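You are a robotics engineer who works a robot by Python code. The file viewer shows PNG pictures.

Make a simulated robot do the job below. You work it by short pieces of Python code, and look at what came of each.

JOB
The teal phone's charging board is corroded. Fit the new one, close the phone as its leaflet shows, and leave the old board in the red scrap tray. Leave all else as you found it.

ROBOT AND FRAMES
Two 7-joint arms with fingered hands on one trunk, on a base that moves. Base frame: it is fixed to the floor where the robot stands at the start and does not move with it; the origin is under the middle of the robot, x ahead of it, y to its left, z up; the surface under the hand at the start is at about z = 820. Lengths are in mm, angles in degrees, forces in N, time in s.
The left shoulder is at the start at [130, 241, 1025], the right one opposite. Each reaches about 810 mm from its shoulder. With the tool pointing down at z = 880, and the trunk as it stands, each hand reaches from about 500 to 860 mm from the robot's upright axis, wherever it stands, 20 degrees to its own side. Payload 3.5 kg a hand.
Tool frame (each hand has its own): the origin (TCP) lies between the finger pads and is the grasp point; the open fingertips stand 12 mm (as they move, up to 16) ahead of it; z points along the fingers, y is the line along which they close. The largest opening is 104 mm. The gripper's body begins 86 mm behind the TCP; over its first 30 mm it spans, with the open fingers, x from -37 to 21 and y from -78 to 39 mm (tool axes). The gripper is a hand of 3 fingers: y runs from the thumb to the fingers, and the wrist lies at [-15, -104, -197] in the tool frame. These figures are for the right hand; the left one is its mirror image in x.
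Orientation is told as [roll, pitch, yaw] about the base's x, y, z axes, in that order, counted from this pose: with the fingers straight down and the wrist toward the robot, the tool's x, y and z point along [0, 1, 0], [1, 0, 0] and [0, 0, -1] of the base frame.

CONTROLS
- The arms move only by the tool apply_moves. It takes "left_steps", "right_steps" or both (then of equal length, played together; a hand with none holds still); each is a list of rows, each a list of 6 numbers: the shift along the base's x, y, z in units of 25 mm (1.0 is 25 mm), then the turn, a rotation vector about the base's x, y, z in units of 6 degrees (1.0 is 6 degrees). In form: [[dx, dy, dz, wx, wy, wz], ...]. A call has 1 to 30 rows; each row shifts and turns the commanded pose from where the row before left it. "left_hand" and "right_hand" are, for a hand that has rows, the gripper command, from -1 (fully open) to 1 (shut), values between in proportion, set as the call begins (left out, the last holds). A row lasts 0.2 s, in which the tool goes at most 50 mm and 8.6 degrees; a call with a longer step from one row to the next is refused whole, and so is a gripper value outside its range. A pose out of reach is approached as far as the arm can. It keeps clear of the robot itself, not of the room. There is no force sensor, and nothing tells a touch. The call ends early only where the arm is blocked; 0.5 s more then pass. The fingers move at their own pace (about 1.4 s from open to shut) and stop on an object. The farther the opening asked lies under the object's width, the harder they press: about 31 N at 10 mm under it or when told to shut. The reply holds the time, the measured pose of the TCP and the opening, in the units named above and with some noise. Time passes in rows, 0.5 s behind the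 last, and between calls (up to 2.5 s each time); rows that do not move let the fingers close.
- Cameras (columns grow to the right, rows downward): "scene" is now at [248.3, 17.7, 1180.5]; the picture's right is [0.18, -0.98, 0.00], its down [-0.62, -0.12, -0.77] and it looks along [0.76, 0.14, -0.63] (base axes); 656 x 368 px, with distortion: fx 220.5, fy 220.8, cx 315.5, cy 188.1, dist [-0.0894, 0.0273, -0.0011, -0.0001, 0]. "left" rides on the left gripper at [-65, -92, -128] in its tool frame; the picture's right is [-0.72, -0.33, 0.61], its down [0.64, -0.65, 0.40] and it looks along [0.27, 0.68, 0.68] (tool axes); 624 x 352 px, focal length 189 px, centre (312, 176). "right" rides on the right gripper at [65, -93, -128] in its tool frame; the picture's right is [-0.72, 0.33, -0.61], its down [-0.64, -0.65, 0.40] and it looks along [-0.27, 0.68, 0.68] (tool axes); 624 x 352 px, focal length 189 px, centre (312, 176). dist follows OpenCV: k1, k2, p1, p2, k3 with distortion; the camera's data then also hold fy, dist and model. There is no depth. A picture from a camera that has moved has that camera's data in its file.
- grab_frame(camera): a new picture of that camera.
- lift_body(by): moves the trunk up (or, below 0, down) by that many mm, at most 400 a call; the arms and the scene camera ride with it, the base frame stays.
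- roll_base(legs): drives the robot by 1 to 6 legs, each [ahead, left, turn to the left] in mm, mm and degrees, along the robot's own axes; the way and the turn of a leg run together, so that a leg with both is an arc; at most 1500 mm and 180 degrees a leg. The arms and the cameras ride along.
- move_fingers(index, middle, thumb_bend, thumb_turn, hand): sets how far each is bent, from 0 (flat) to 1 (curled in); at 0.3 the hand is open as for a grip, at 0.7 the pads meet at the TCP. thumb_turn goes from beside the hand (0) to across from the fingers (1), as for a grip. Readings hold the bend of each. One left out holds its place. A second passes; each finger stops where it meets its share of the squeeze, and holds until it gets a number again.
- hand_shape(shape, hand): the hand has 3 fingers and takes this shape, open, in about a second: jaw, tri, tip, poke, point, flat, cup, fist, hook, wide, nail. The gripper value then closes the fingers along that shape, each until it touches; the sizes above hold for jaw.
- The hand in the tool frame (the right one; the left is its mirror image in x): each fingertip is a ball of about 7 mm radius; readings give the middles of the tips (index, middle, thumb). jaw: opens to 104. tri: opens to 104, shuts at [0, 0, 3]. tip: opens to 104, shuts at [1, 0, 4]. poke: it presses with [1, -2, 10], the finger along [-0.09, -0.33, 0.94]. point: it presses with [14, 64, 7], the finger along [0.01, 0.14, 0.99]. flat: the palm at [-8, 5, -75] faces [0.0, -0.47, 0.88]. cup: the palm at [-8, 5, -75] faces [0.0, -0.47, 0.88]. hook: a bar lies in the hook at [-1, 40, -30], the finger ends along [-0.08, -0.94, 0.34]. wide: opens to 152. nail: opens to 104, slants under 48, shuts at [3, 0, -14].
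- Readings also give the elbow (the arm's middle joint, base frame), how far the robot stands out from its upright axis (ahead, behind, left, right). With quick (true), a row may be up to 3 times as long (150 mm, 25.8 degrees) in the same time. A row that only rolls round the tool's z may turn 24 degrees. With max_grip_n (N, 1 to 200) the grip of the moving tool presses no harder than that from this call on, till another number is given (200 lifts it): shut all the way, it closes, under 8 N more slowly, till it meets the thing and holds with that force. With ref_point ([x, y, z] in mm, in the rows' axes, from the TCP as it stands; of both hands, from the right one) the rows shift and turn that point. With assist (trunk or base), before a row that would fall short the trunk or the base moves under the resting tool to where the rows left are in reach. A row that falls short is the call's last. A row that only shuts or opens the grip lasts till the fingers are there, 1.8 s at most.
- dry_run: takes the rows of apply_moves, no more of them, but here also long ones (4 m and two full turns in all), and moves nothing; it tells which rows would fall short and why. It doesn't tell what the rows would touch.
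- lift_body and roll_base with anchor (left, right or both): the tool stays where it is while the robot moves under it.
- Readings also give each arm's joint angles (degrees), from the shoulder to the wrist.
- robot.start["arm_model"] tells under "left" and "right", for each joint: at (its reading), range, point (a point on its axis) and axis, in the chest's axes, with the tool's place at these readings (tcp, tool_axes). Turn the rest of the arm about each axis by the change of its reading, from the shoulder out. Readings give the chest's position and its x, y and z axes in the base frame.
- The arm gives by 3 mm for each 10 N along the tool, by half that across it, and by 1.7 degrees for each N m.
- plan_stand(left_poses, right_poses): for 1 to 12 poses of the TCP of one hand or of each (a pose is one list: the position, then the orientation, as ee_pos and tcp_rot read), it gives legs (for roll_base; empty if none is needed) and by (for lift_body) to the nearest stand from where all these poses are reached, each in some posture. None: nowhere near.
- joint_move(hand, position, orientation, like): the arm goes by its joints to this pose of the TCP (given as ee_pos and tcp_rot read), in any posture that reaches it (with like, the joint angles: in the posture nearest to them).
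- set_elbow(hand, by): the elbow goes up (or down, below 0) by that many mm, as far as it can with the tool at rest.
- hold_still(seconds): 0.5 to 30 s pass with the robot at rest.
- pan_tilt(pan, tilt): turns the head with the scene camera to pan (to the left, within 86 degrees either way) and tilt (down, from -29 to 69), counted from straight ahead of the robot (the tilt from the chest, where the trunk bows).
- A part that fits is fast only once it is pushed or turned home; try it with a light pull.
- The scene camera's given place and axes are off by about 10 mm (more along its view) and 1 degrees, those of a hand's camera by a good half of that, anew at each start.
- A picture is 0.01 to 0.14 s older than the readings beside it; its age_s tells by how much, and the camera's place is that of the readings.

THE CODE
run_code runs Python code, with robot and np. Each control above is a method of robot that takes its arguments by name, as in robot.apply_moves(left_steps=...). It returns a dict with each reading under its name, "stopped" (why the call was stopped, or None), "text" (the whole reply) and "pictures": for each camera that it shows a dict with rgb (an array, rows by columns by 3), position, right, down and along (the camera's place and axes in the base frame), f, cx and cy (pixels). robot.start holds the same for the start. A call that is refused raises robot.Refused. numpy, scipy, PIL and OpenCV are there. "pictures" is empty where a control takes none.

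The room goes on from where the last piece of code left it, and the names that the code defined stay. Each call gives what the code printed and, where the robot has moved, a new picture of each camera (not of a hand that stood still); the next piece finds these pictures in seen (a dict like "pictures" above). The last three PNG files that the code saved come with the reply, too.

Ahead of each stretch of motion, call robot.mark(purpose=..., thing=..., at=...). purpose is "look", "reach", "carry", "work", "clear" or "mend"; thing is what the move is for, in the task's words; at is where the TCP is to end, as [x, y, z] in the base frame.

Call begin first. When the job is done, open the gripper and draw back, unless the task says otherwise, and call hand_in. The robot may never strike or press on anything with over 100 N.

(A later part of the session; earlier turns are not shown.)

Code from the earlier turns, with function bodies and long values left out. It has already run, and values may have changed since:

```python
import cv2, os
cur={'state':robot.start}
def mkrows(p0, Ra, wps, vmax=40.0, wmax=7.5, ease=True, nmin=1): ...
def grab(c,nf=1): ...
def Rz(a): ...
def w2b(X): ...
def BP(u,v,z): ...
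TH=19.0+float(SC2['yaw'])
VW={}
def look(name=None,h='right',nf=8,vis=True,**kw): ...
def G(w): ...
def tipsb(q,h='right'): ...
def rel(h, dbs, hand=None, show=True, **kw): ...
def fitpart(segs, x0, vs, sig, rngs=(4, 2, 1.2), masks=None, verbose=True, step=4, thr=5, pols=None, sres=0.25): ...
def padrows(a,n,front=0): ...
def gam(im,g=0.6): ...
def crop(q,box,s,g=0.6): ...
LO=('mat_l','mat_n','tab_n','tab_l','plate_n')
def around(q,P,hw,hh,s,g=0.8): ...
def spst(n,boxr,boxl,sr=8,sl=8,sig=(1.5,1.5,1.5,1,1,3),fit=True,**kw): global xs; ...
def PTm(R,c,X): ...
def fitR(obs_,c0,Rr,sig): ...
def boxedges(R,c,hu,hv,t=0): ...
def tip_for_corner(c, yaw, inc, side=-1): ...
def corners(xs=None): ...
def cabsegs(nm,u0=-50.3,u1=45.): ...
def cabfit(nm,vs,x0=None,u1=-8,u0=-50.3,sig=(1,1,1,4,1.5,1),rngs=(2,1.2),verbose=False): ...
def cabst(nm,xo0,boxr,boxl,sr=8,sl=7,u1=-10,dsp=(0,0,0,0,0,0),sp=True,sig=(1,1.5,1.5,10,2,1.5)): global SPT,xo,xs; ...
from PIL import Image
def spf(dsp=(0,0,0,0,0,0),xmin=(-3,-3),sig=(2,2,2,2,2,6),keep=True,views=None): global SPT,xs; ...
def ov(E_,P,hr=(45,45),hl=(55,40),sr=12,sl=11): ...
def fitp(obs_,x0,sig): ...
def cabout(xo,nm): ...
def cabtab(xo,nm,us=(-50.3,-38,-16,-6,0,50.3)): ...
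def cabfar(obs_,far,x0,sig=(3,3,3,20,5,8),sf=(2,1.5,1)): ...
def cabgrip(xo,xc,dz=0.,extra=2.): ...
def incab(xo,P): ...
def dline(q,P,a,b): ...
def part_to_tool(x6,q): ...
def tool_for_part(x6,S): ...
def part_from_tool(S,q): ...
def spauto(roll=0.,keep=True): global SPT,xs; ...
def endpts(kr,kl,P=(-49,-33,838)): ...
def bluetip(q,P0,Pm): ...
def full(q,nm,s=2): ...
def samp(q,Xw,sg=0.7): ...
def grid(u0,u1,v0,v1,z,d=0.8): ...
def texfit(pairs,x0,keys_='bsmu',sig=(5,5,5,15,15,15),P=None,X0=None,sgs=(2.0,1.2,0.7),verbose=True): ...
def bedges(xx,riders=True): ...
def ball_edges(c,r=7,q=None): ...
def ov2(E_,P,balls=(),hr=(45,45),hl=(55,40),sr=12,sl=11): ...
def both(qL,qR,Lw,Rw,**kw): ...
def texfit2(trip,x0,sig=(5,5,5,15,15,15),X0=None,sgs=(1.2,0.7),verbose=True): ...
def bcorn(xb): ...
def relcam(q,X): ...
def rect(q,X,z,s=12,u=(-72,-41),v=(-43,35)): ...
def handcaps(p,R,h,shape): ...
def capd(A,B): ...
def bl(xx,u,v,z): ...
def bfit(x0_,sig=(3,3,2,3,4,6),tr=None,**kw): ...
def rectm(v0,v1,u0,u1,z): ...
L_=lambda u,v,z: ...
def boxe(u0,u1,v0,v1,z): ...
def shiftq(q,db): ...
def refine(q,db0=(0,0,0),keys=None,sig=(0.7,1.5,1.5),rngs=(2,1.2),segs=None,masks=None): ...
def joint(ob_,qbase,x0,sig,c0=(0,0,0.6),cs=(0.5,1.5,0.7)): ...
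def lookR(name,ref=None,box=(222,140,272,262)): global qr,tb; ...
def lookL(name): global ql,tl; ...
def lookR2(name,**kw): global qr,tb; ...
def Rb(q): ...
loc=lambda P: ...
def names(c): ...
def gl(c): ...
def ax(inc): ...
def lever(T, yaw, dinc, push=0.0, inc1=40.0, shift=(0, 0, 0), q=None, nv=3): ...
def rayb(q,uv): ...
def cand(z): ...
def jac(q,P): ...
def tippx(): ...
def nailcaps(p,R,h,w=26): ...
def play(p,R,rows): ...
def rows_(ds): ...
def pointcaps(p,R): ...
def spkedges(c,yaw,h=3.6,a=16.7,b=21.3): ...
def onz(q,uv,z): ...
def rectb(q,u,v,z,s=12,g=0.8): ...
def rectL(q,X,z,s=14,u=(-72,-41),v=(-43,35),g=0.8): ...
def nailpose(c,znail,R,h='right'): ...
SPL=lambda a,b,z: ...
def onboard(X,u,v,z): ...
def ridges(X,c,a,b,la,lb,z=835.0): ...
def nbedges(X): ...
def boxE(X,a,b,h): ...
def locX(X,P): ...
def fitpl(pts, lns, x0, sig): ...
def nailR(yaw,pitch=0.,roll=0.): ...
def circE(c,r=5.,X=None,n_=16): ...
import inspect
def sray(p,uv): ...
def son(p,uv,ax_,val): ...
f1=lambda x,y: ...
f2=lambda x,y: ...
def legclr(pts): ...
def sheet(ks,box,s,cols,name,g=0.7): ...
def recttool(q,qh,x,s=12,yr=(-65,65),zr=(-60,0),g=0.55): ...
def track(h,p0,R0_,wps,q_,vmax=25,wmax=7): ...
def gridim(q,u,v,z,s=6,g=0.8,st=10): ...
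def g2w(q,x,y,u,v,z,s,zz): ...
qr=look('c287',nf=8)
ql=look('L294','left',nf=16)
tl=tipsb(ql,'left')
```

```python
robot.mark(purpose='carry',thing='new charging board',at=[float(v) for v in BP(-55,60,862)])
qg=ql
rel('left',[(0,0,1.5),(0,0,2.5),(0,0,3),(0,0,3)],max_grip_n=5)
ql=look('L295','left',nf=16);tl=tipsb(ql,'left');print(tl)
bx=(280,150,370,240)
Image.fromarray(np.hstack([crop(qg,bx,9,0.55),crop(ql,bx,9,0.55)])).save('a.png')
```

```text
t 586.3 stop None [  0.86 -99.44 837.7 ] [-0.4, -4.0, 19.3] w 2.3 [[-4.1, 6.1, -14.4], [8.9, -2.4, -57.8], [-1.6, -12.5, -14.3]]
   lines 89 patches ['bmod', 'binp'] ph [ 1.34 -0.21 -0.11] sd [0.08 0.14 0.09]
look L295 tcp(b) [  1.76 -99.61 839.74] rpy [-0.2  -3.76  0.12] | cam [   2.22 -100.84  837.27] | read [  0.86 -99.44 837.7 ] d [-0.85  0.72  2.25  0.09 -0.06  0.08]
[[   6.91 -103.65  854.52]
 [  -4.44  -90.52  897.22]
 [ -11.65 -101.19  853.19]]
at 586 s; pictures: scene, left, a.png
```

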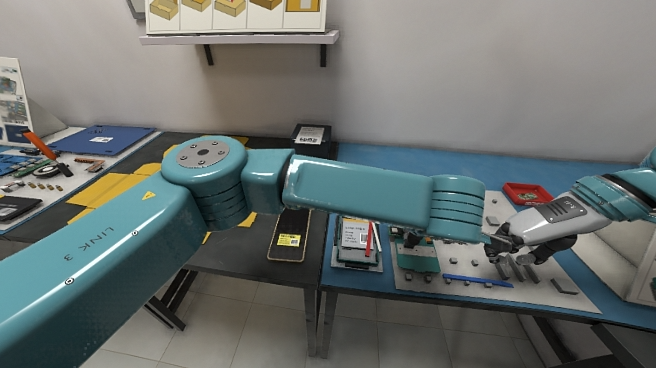

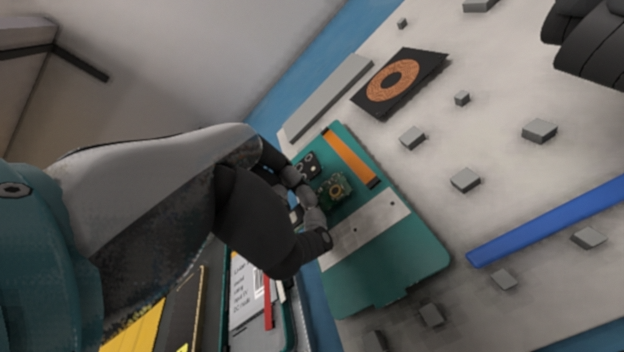

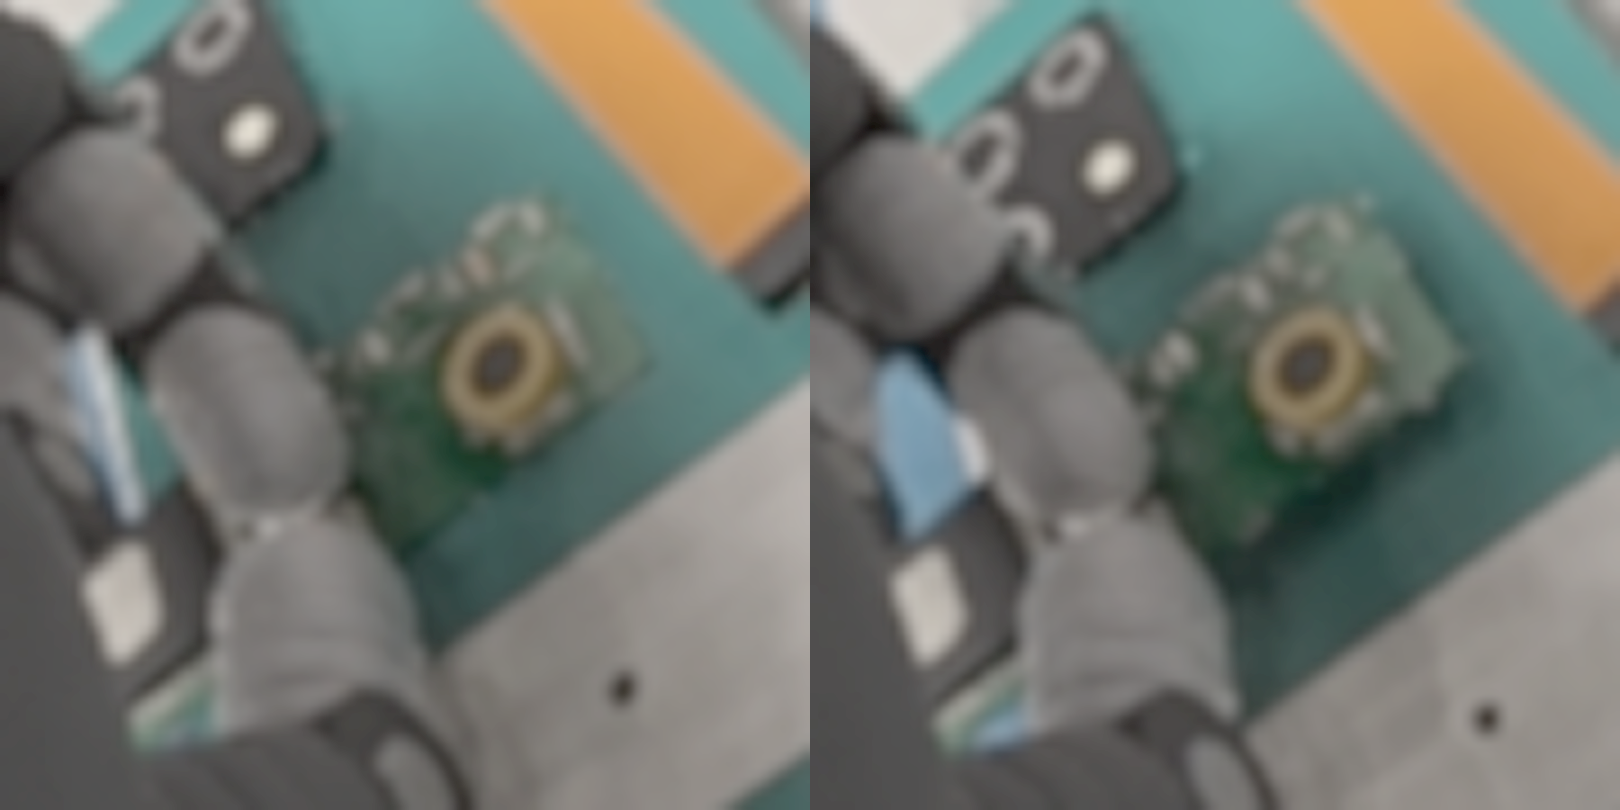

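```python
xh=np.array([5.5,-102.1,836.1,0,0,-1.3])
BT=part_to_tool(xh,qg) if False else None
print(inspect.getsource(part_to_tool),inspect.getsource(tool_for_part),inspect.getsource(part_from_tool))
Image.fromarray(np.hstack([gridim(VW['L284'],(-80,55),(-65,5),837.6,10,0.7,st=5),gridim(VW['L284'],(-80,55),(-65,5),842,10,0.7,st=5)])).save('a.png')
print(w2b(VW['L284']['position']))
```

```text
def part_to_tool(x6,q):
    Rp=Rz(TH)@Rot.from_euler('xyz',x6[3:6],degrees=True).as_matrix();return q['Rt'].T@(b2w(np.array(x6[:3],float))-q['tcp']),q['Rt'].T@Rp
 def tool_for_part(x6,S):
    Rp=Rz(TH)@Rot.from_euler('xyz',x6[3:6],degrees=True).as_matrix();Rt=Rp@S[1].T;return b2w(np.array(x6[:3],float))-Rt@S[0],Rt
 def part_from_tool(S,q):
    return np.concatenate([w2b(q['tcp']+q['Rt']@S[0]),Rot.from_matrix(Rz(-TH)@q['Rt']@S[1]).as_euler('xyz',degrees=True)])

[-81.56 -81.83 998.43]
at 586 s; pictures: a.png
```

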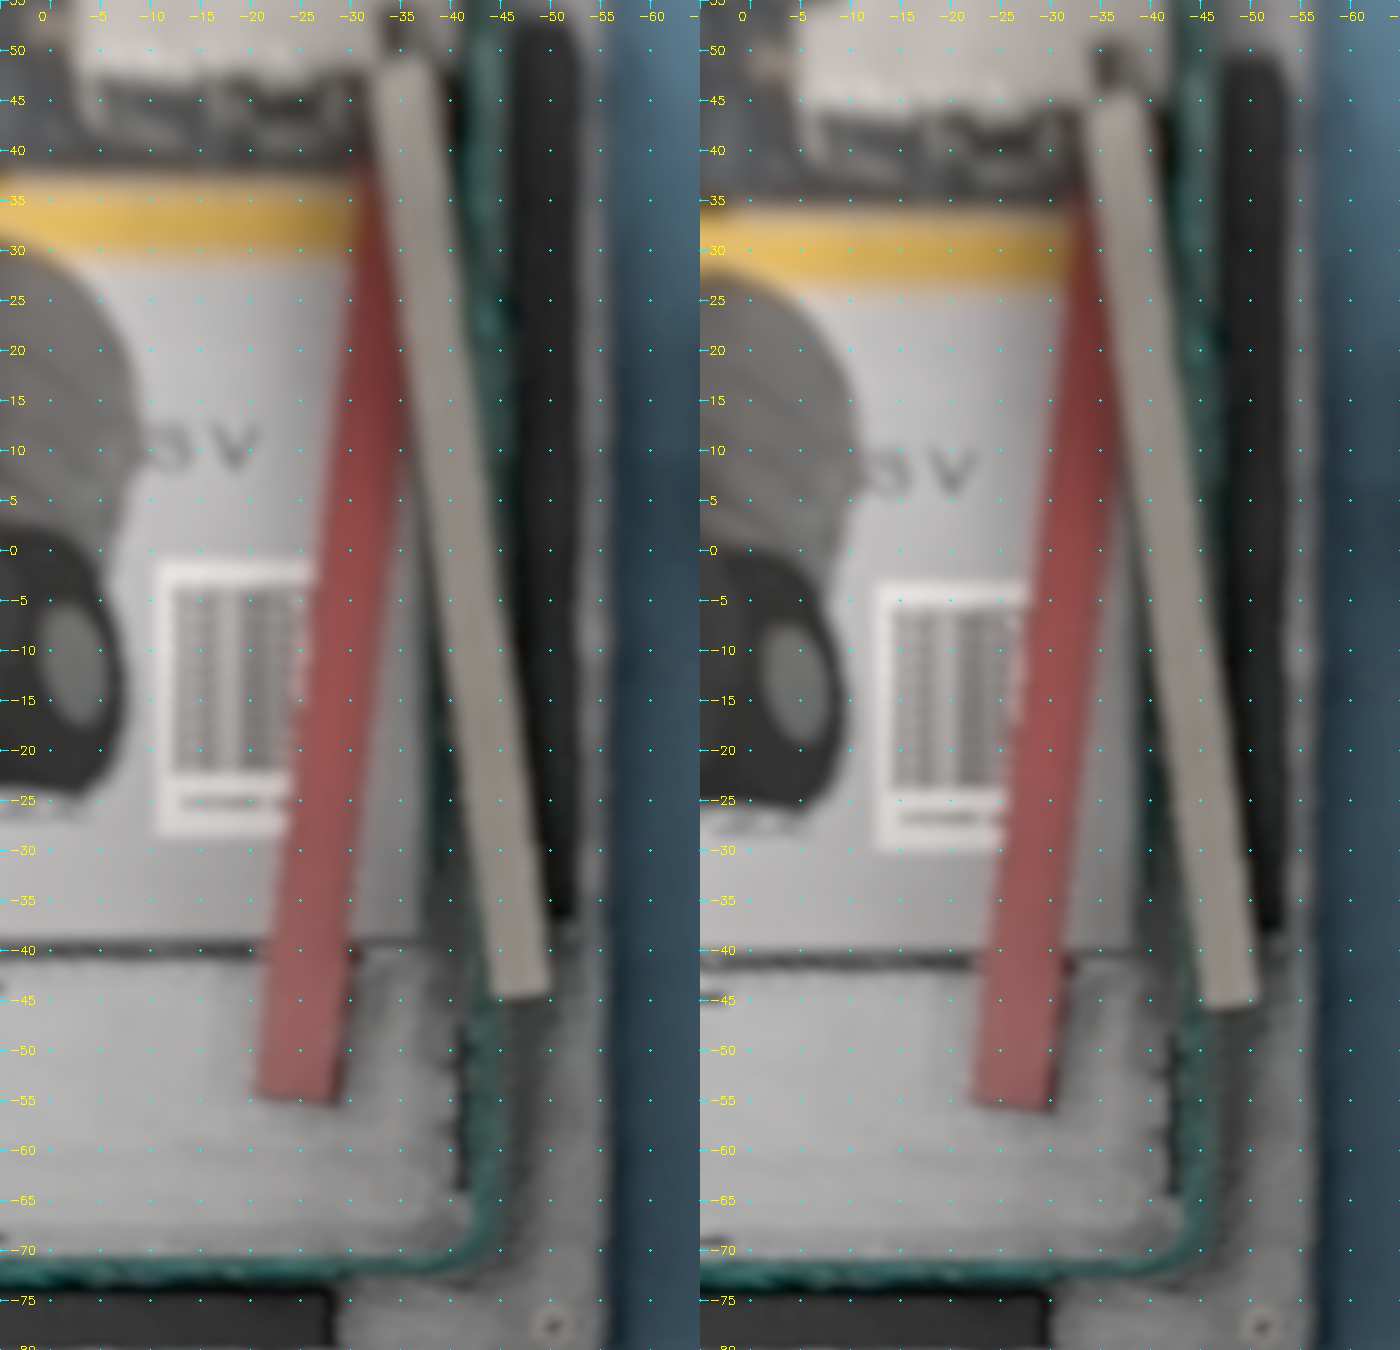

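```python
BT=part_to_tool(xh,qg);print(BT[0])
Rr=nailR(84,5);ix_=np.array([0.5,45,2.5]);pr_=BP(-30,-27,853)-Rr@ix_
Lw=[(ql['tcp']+[0,0,11],ql['Rt']),(BP(-56,105,853),ql['Rt'])]
Rw=[(pr_+Rz(TH)@np.array([-5,-30,14]),Rr),(pr_,Rr)]
a=mkrows(ql['tcp'],ql['Rt'],Lw,22,7);b=mkrows(qr['tcp'],qr['Rt'],Rw,28,7);print(len(a),len(b));fR=5;nn=max(len(a),len(b)+fR)
print(w2b(pr_),[float(capd(nailcaps(*A_,'left',3),nailcaps(*B_,'right',50))[0]) for A_,B_ in zip(play(ql['tcp'],ql['Rt'],padrows(a,nn)),play(qr['tcp'],qr['Rt'],padrows(b,nn,fR)))])
both(ql,qr,Lw,Rw,vL=22,vR=28,fR=fR,dry=True)
```

```text
[-2.89  4.06 -4.51]
12 8
[-34.17 -71.42 859.41] [10.2, 18.4, 32.2, 48.4, 66.0, 84.5, 92.1, 91.7, 93.0, 95.9, 100.3, 106.1, 93.0, 82.2]
DRY: 13 every row is in reach
left fingertips at the last pose, as now bent (base frame): [[568.0, 248.0, 866.0], [552.0, 256.0, 909.0], [551.0, 244.0, 865.0]]
right fingertips at the last pose, as now bent (base frame): [[635.0, 107.0, 871.0], [651.0, 93.0, 907.0], [644.0, 76.0, 875.0]]
at 586 s; pictures: scene
```

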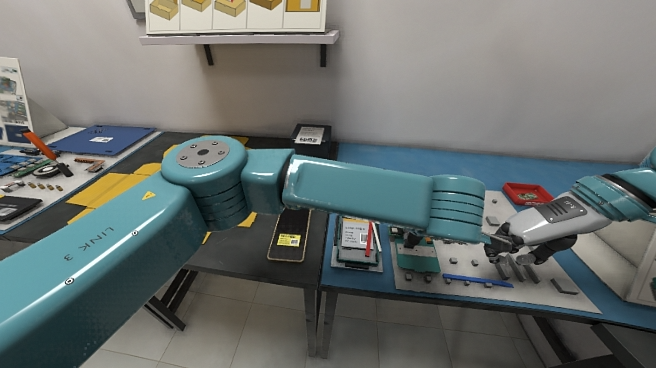

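```python
r=both(ql,qr,Lw,Rw,vL=22,vR=28,fR=fR,right_hand=G(76),mark=('carry','new charging board','left'))
qr=look('c296',nf=12);tb=tipsb(qr);lookL('L296');print(tb,cur['state']['right_fingertips'])
Image.fromarray(crop(qr,(180,90,420,300),5,0.7)).save('r.png')
Image.fromarray(crop(ql,(250,40,560,300),4.5,0.7)).save('l.png')
```

```text
t 589.4 stopped None
  left [561.0, 249.8, 850.9] [0.0, -4.1, 19.2] w 2.3 nail q [111.6, 31.2, -91.6, 134.0, 53.0, -98.3, 102.8]
  right [641.4, 92.9, 858.5] [0.1, 4.8, 103.5] w 75.8 nail q [124.5, 39.0, -105.6, 103.3, 117.8, -54.0, -31.0]
   lines 161 patches ['scrNL', 'scrNR', 'tph_nr'] ph [0.05 0.35 0.  ] sd [0.15 0.14 0.19]
look c296 tcp(b) [-34.22 -69.05 859.47] rpy [ 0.08  4.96 84.15] | cam [-34.31 -69.83 858.7 ] | read [-33.54 -69.95 858.5 ] d [-0.06  0.67  0.74  0.02  0.    0.07]
   lines 124 patches ['scrNL', 'scrNR', 'tph_nr', 'blue', 'red', 'dark', 'bLi', 'bmod', 'binp'] ph [ 0.62 -0.17  0.07] sd [0.15 0.18 0.16]
look L296 tcp(b) [-58.07 105.65 852.25] rpy [ 0.01 -3.99  0.1 ] | cam [-57.68 104.47 851.46] | read [-57.71 104.68 850.9 ] d [-0.73  0.99  0.8  -0.01 -0.01  0.03]
[[ -28.79  -24.89  851.59]
 [ -24.56  -70.59  907.58]
 [ -39.14 -115.1   860.17]] [[-0.9, 45.0, 4.0], [-9.7, -4.7, -47.9], [0.2, -46.2, 3.3]]
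at 589 s; pictures: scene, right, left, r.png, l.png
```

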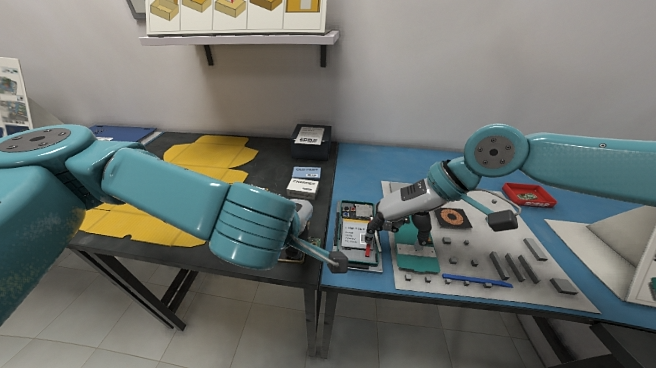

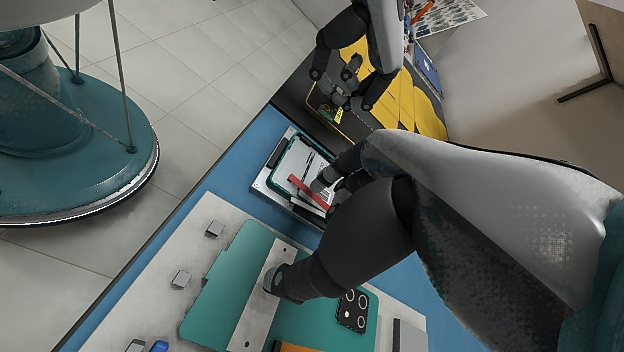

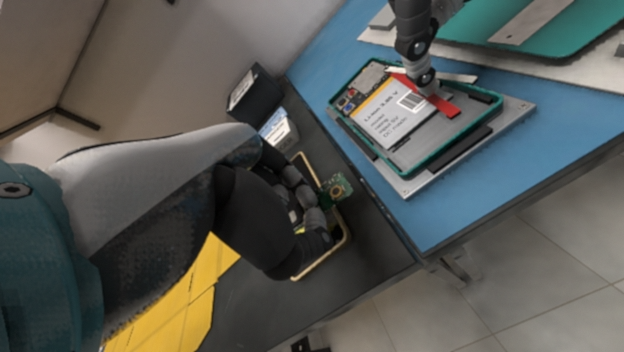

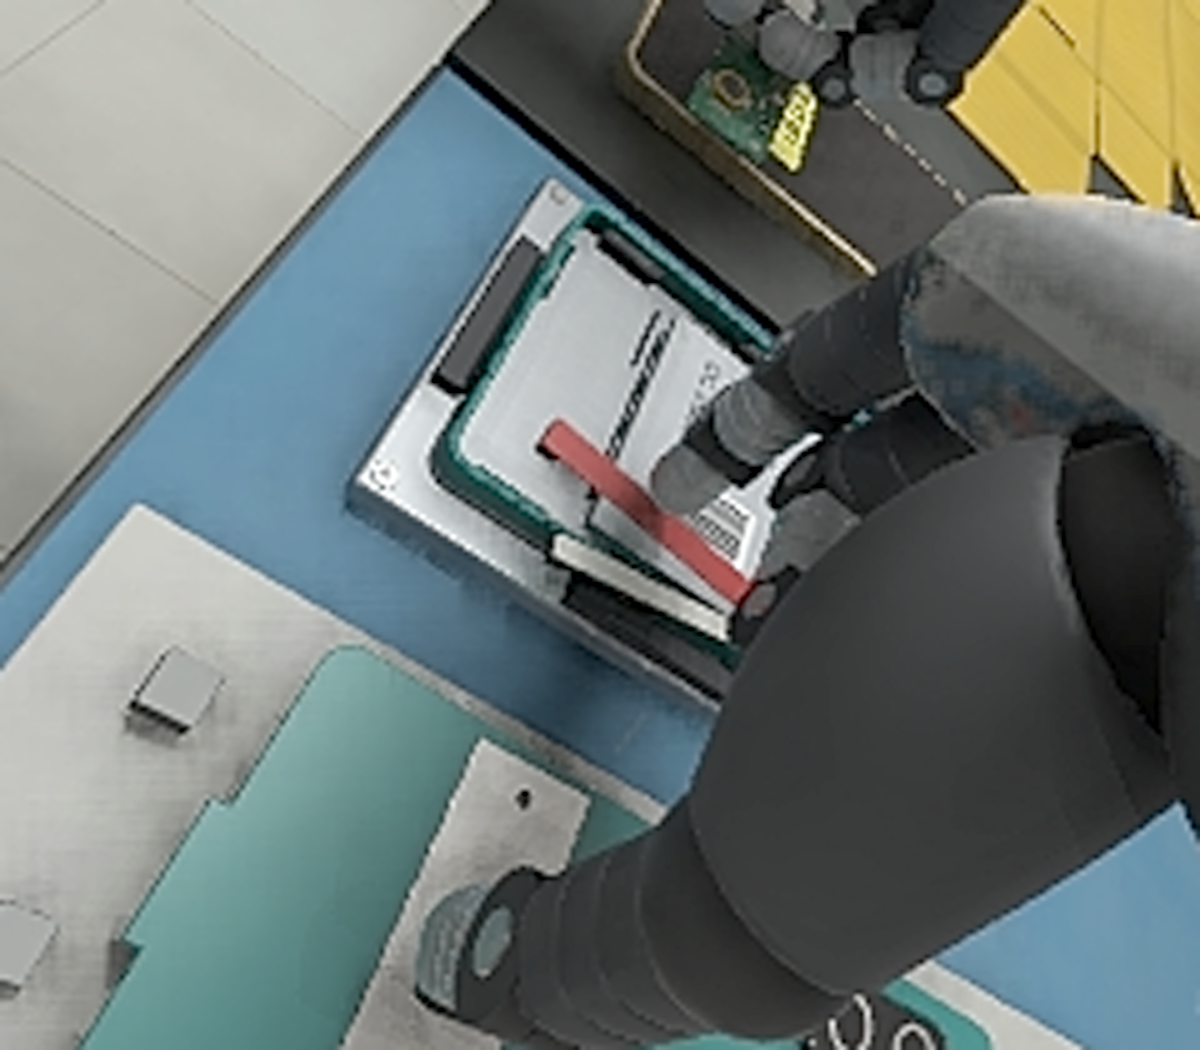

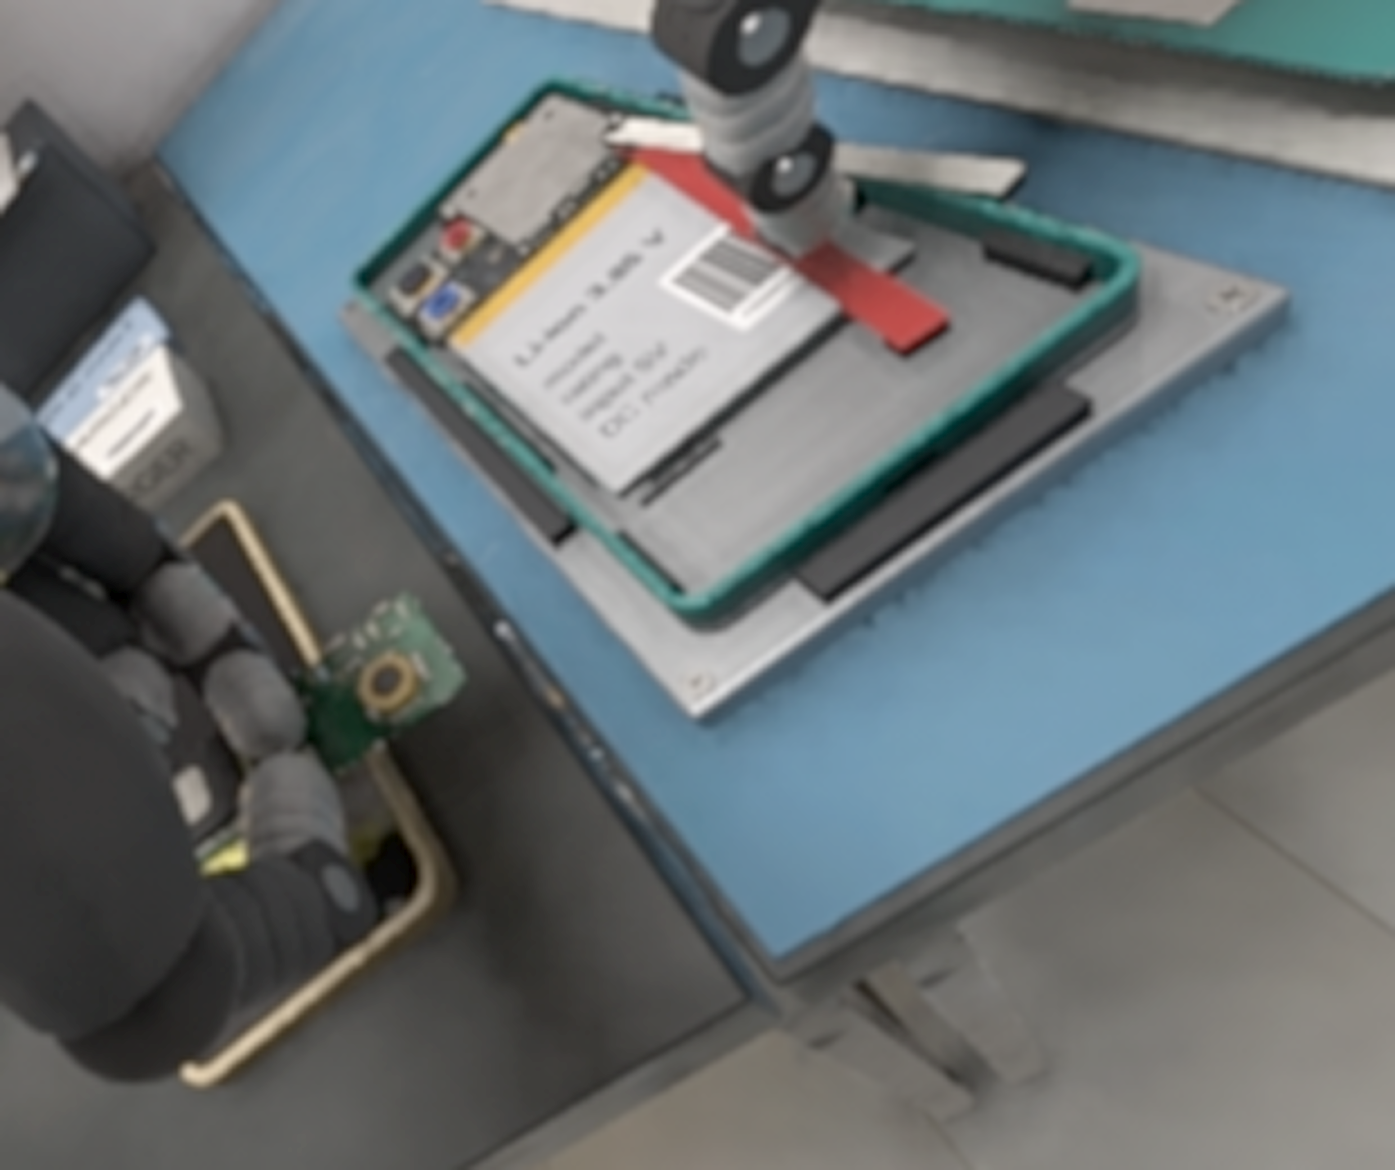

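```python
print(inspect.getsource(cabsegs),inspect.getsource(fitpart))
xr_=np.array([-6,-29.1,837.6,0,0,-6.5]);xw_=np.array([3.5,-40.4,842,0,0,7.7])
ov2(cabout(xr_,'red')+cabout(xw_,'white'),(-40,-28,840),balls=[tb[0]],hr=(40,35),hl=(50,36),sr=13,sl=11)
```

```text
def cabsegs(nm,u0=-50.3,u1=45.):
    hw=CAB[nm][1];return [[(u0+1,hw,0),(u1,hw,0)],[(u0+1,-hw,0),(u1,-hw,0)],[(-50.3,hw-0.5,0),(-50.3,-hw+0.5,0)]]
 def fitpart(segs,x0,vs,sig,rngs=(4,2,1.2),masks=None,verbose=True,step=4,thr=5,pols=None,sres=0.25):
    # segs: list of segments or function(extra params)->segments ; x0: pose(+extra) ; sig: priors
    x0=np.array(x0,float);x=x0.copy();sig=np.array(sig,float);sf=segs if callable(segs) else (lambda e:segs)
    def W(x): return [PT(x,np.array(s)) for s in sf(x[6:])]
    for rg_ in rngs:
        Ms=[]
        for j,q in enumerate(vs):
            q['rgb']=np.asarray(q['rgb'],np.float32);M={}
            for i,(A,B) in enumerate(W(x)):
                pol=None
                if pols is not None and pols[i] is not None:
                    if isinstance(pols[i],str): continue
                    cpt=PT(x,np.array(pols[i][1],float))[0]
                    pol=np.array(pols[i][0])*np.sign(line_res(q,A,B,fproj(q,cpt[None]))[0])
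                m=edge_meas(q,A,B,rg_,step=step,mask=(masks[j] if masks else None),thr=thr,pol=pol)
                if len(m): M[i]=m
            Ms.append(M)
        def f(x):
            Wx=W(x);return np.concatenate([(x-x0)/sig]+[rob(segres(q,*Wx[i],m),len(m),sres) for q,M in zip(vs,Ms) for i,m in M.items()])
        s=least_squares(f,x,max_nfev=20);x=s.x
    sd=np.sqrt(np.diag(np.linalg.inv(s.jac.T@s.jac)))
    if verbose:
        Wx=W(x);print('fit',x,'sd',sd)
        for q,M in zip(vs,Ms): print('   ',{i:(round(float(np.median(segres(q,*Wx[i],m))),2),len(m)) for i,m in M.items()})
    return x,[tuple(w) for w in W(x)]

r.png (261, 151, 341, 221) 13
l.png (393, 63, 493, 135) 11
at 589 s; pictures: r.png, l.png
```

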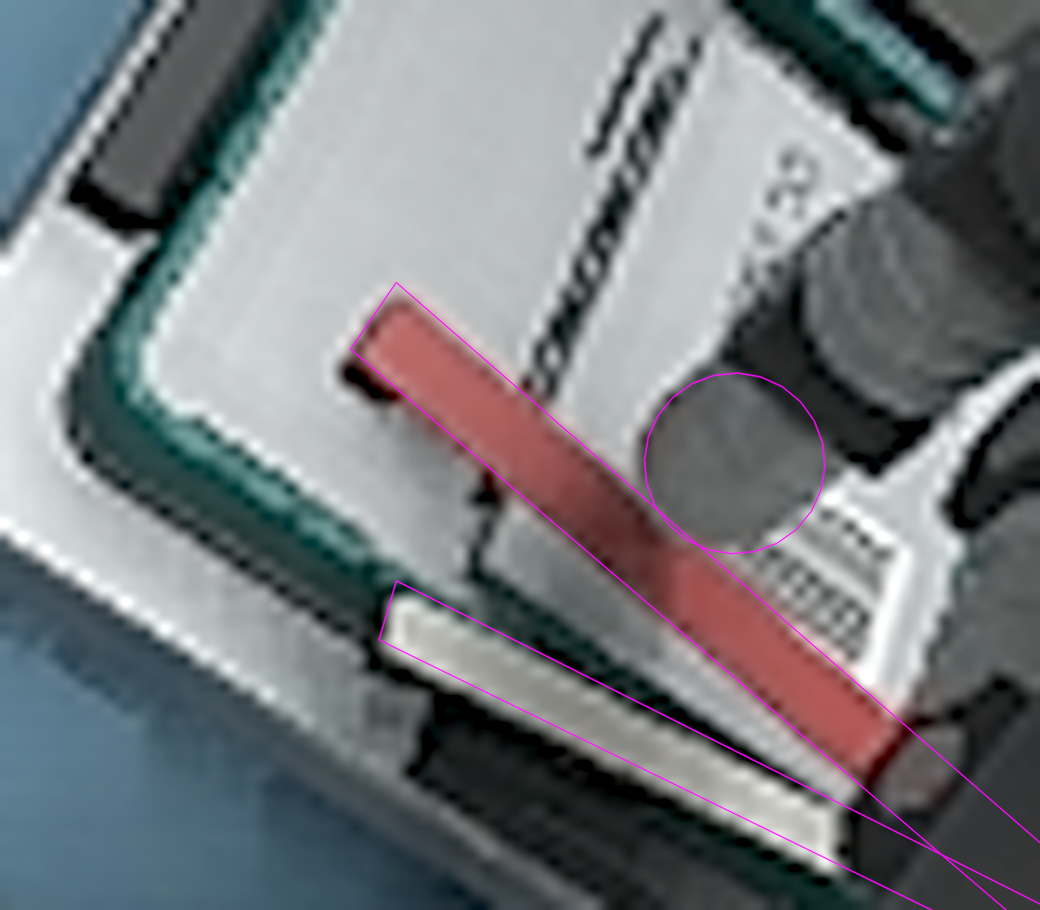

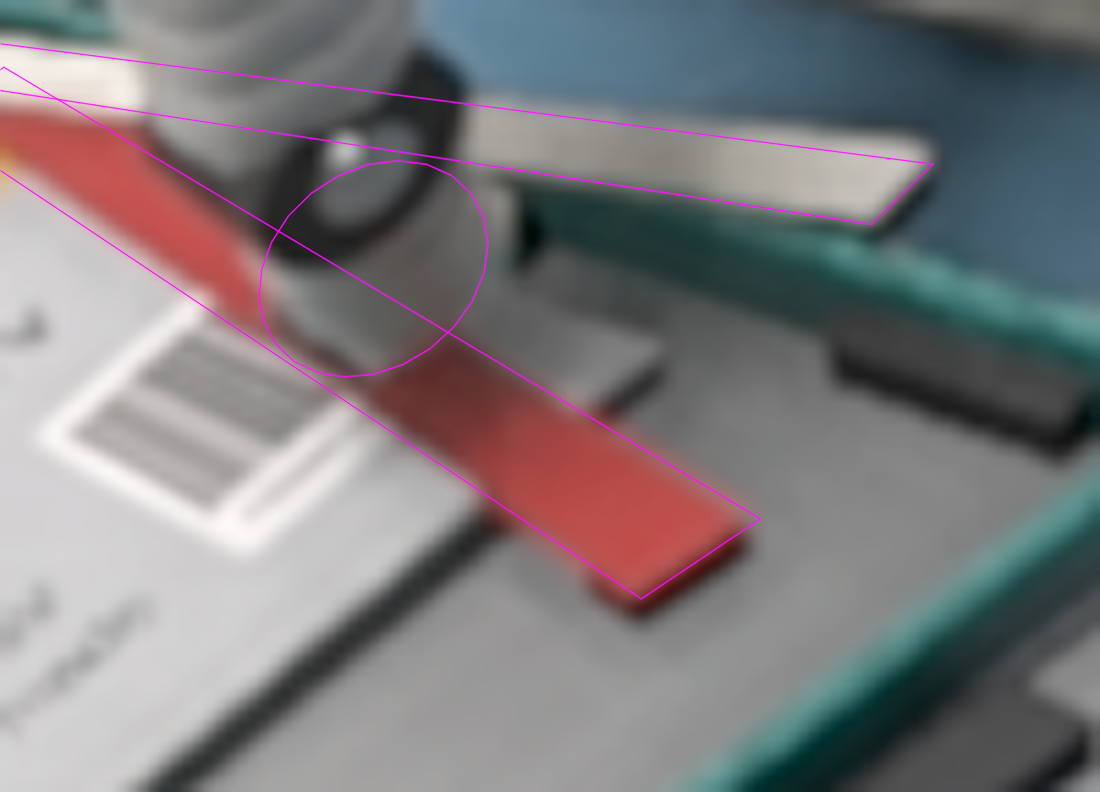

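```python
robot.mark(purpose='work',thing='red cable',at=[float(v) for v in qr['tcp']+Rz(TH)@np.array([-4,13,-7.7])])
rel('right',[(-1.6,-1.2,-2.5),(-1.4,-1.0,-3.2),(0,0,-2.0)])
qr=look('c297');tb=tipsb(qr);print(tb)
ov2(cabout(xr_,'red'),(-40,-28,840),balls=[tb[0]],hr=(40,35),hl=(50,36),sr=10,sl=2)
```

```text
t 590.3 stop None [-37.25 -74.8  851.  ] [0.0, 4.8, 103.5] w 75.7 [[-0.9, 45.0, 4.0], [-9.7, -4.7, -47.9], [0.2, -46.2, 3.3]]
   lines 166 patches ['scrNL', 'scrNR', 'tph_nr'] ph [0.05 0.35 0.  ] sd [0.13 0.14 0.18]
look c297 tcp(b) [-37.86 -72.47 852.04] rpy [-0.05  4.79 84.16] | cam [-37.58 -72.54 852.43] | read [-37.25 -74.8  851.  ] d [-0.2  -0.02 -0.37  0.    0.04 -0.01]
[[ -32.43  -28.29  844.29]
 [ -28.31  -74.13  900.17]
 [ -42.76 -118.53  852.61]]
r.png (268, 148, 348, 218) 10
l.png (393, 63, 493, 135) 2
at 590 s; pictures: scene, right, r.png, l.png
```

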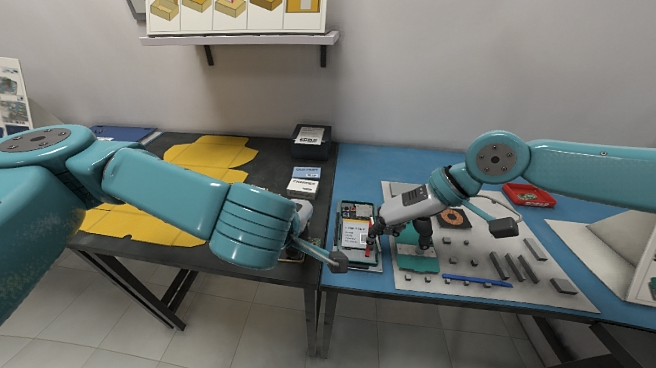

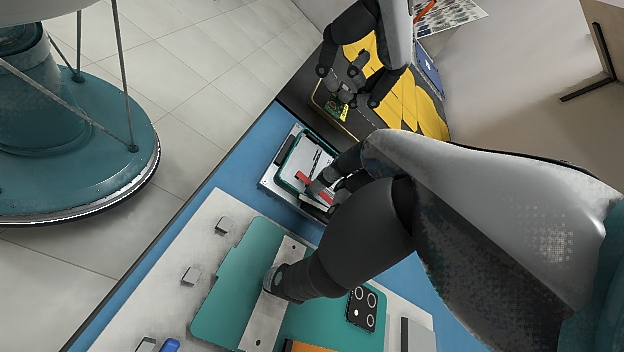

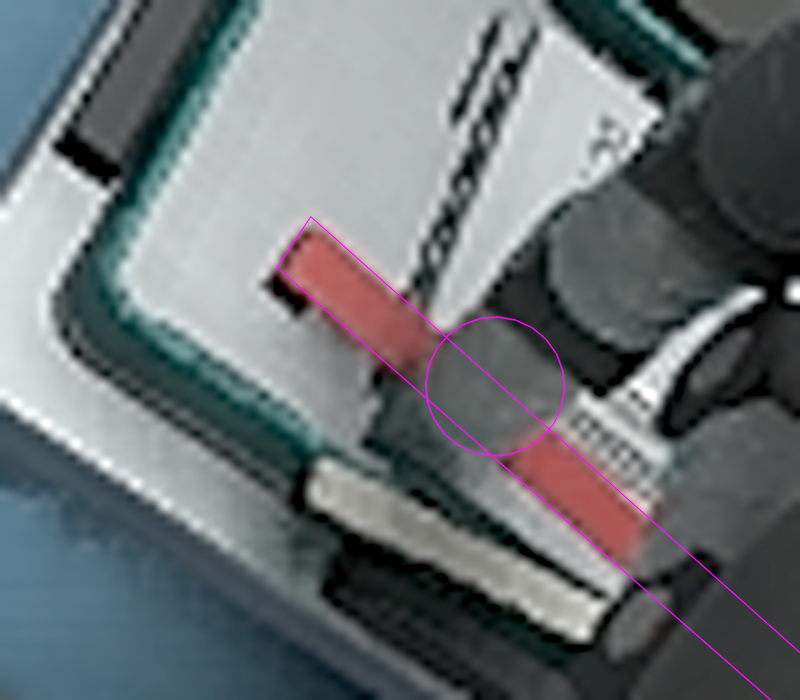

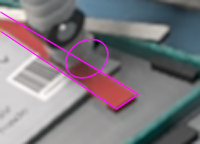

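```python
rel('right',[(-0.4,1.5,-0.4),(-0.4,3.5,0),(-0.2,4.5,0),(0,4.5,0),(0,2.5,0)])
qr=look('c298');tb=tipsb(qr);print(tb);lookL('L298')
ov2(cabout(xr_+[-1,16,0,0,0,0],'red')+cabout(xw_,'white'),(-15,-22,840),balls=[tb[0]],hr=(60,50),hl=(62,45),sr=9,sl=10)
```

```text
t 591.8 stop None [-37.83 -57.97 850.5 ] [0.0, 4.7, 103.4] w 76.2 [[-0.3, 43.6, 3.6], [-9.7, -4.7, -47.9], [0.2, -46.2, 3.3]]
   lines 156 patches ['scrNL', 'scrNR', 'tph_nr'] ph [0.05 0.35 0.  ] sd [0.13 0.14 0.16]
look c298 tcp(b) [-38.34 -56.89 851.34] rpy [-0.03  4.64 84.13] | cam [-37.76 -56.94 850.72] | read [-37.83 -57.97 850.5 ] d [-0.63 -0.08  0.64 -0.03 -0.04  0.02]
[[ -33.63  -13.98  844.23]
 [ -28.8   -58.68  899.47]
 [ -43.27 -102.94  851.8 ]]
   lines 122 patches ['scrNL', 'scrNR', 'blue', 'dark', 'bLi', 'bmod', 'binp'] ph [ 0.57 -0.2   0.09] sd [0.15 0.18 0.17]
look L298 tcp(b) [-58.15 105.32 852.35] rpy [ 0.03 -3.99  0.05] | cam [-57.79 104.33 851.51] | read [-57.81 104.4  851.  ] d [-0.66  0.86  0.87 -0.02  0.01 -0.  ]
r.png (265, 153, 385, 253) 9
l.png (352, 50, 476, 140) 10
at 592 s; pictures: scene, right, r.png, l.png
```

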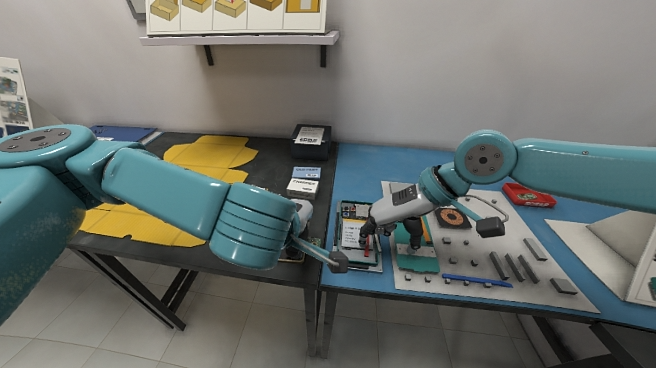

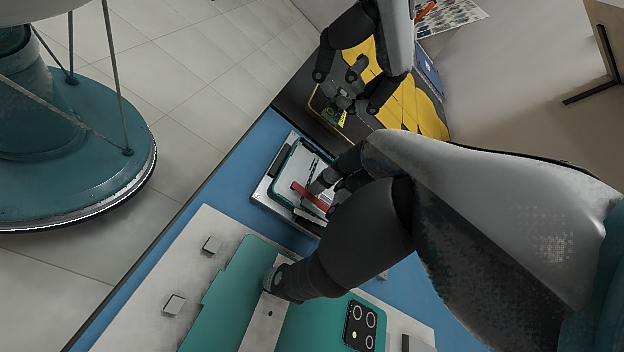

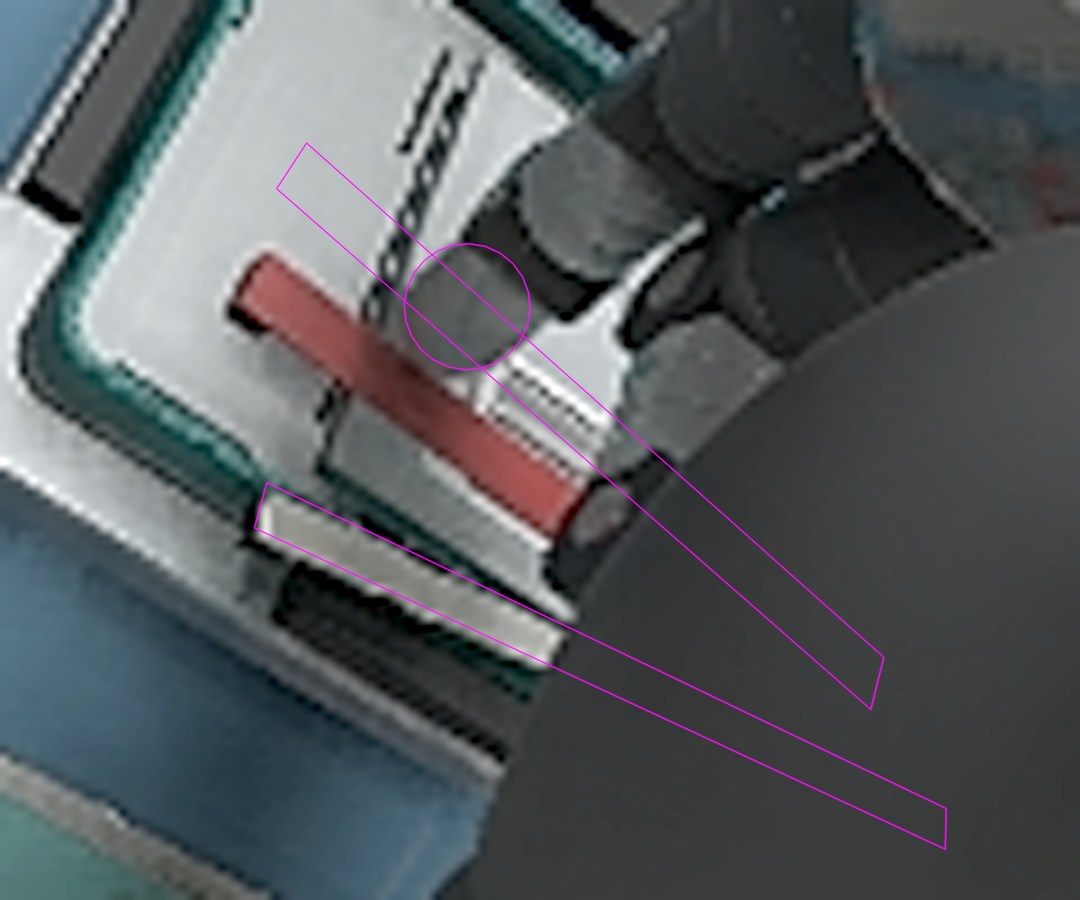

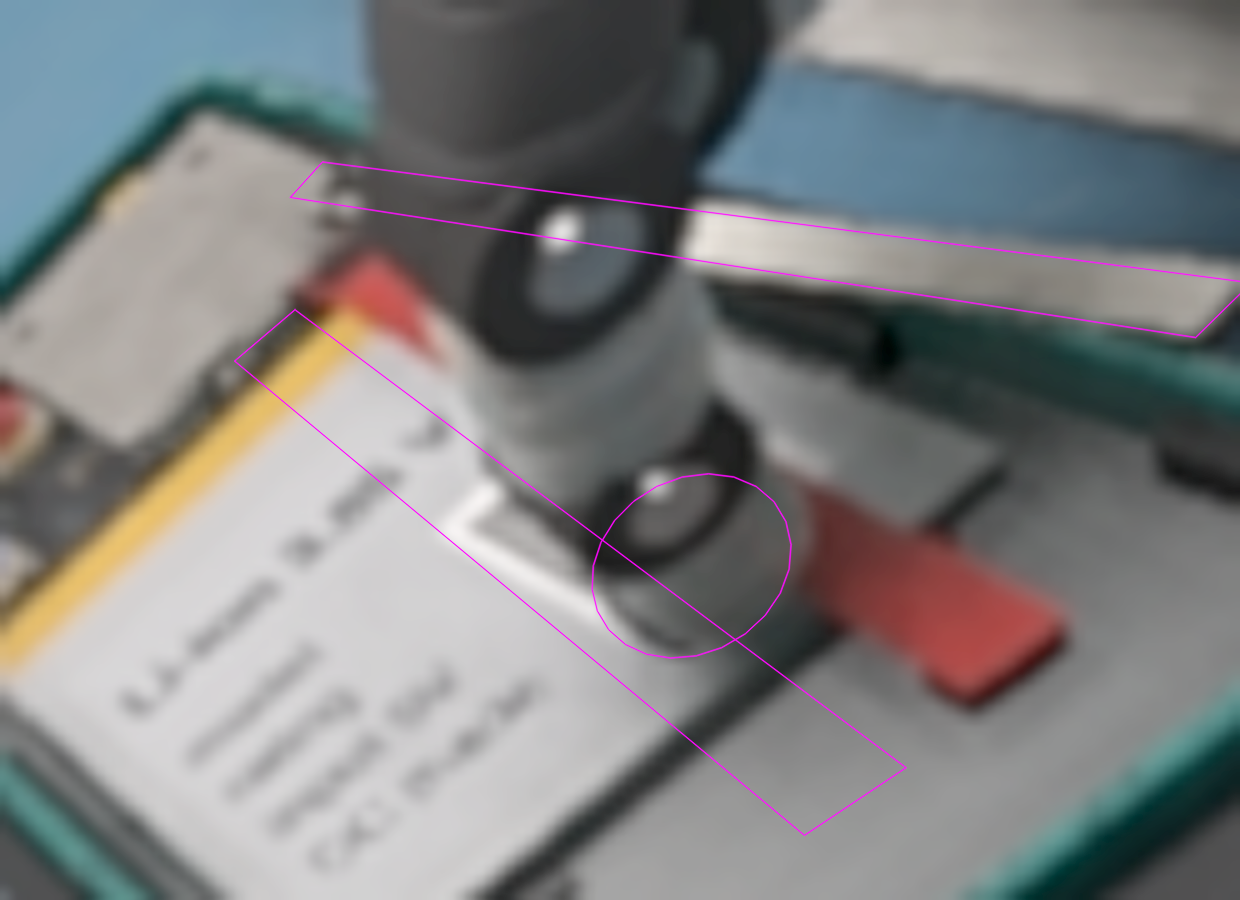

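```python
xr_,_=cabfit('red',[qr,ql],x0=[-5.5,-25,837.6,0,0,-2],u1=-42,sig=(2,2,0.7,2,0.7,3),rngs=(3,2,1.2),verbose=True)
ql=look('L298','left',nf=24,only=LO)
_,box=around(ql,tb[0],22,22,1)
Image.fromarray(np.hstack([crop(ql,box,18,0.6),crop(VW['L296'],around(VW['L296'],(-28.8,-24.9,851.6),22,22,1)[1],18,0.6)])).save('a.png')
ps=grab('scene',12);Image.fromarray(gam(cv2.resize(np.clip(ps['rgb'],0,255).astype(np.uint8)[205:275,335:405],None,fx=14,fy=14,interpolation=cv2.INTER_CUBIC),0.7)).save('s.png')
Image.fromarray(gridim(qr,(-75,0),(-55,10),837.6,14,0.7,st=5)).save('b.png')
```

```text
fit [ -5.63 -24.22 837.46  -2.03  -0.12  -2.31] sd [0.19 1.23 0.45 1.51 0.55 1.55]
    {0: (0.04, 2), 1: (0.04, 2), 2: (0.73, 1)}
    {0: (-0.2, 3), 1: (0.14, 3), 2: (-0.01, 4)}
red [ -5.63 -24.22 837.46  -2.03  -0.12  -2.31] near [-55.88 -22.2  837.35] far [ 44.63 -26.24 837.56]
   lines 122 patches ['scrNL', 'scrNR', 'blue', 'dark', 'bLi', 'bmod', 'binp'] ph [ 0.57 -0.2   0.09] sd [0.15 0.18 0.17]
look L298 tcp(b) [-58.15 105.32 852.35] rpy [ 0.03 -3.99  0.05] | cam [-57.79 104.33 851.51] | read [-57.81 104.4  851.  ] d [-0.66  0.86  0.88 -0.02  0.01 -0.  ]
at 592 s; pictures: a.png, s.png, b.png
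```

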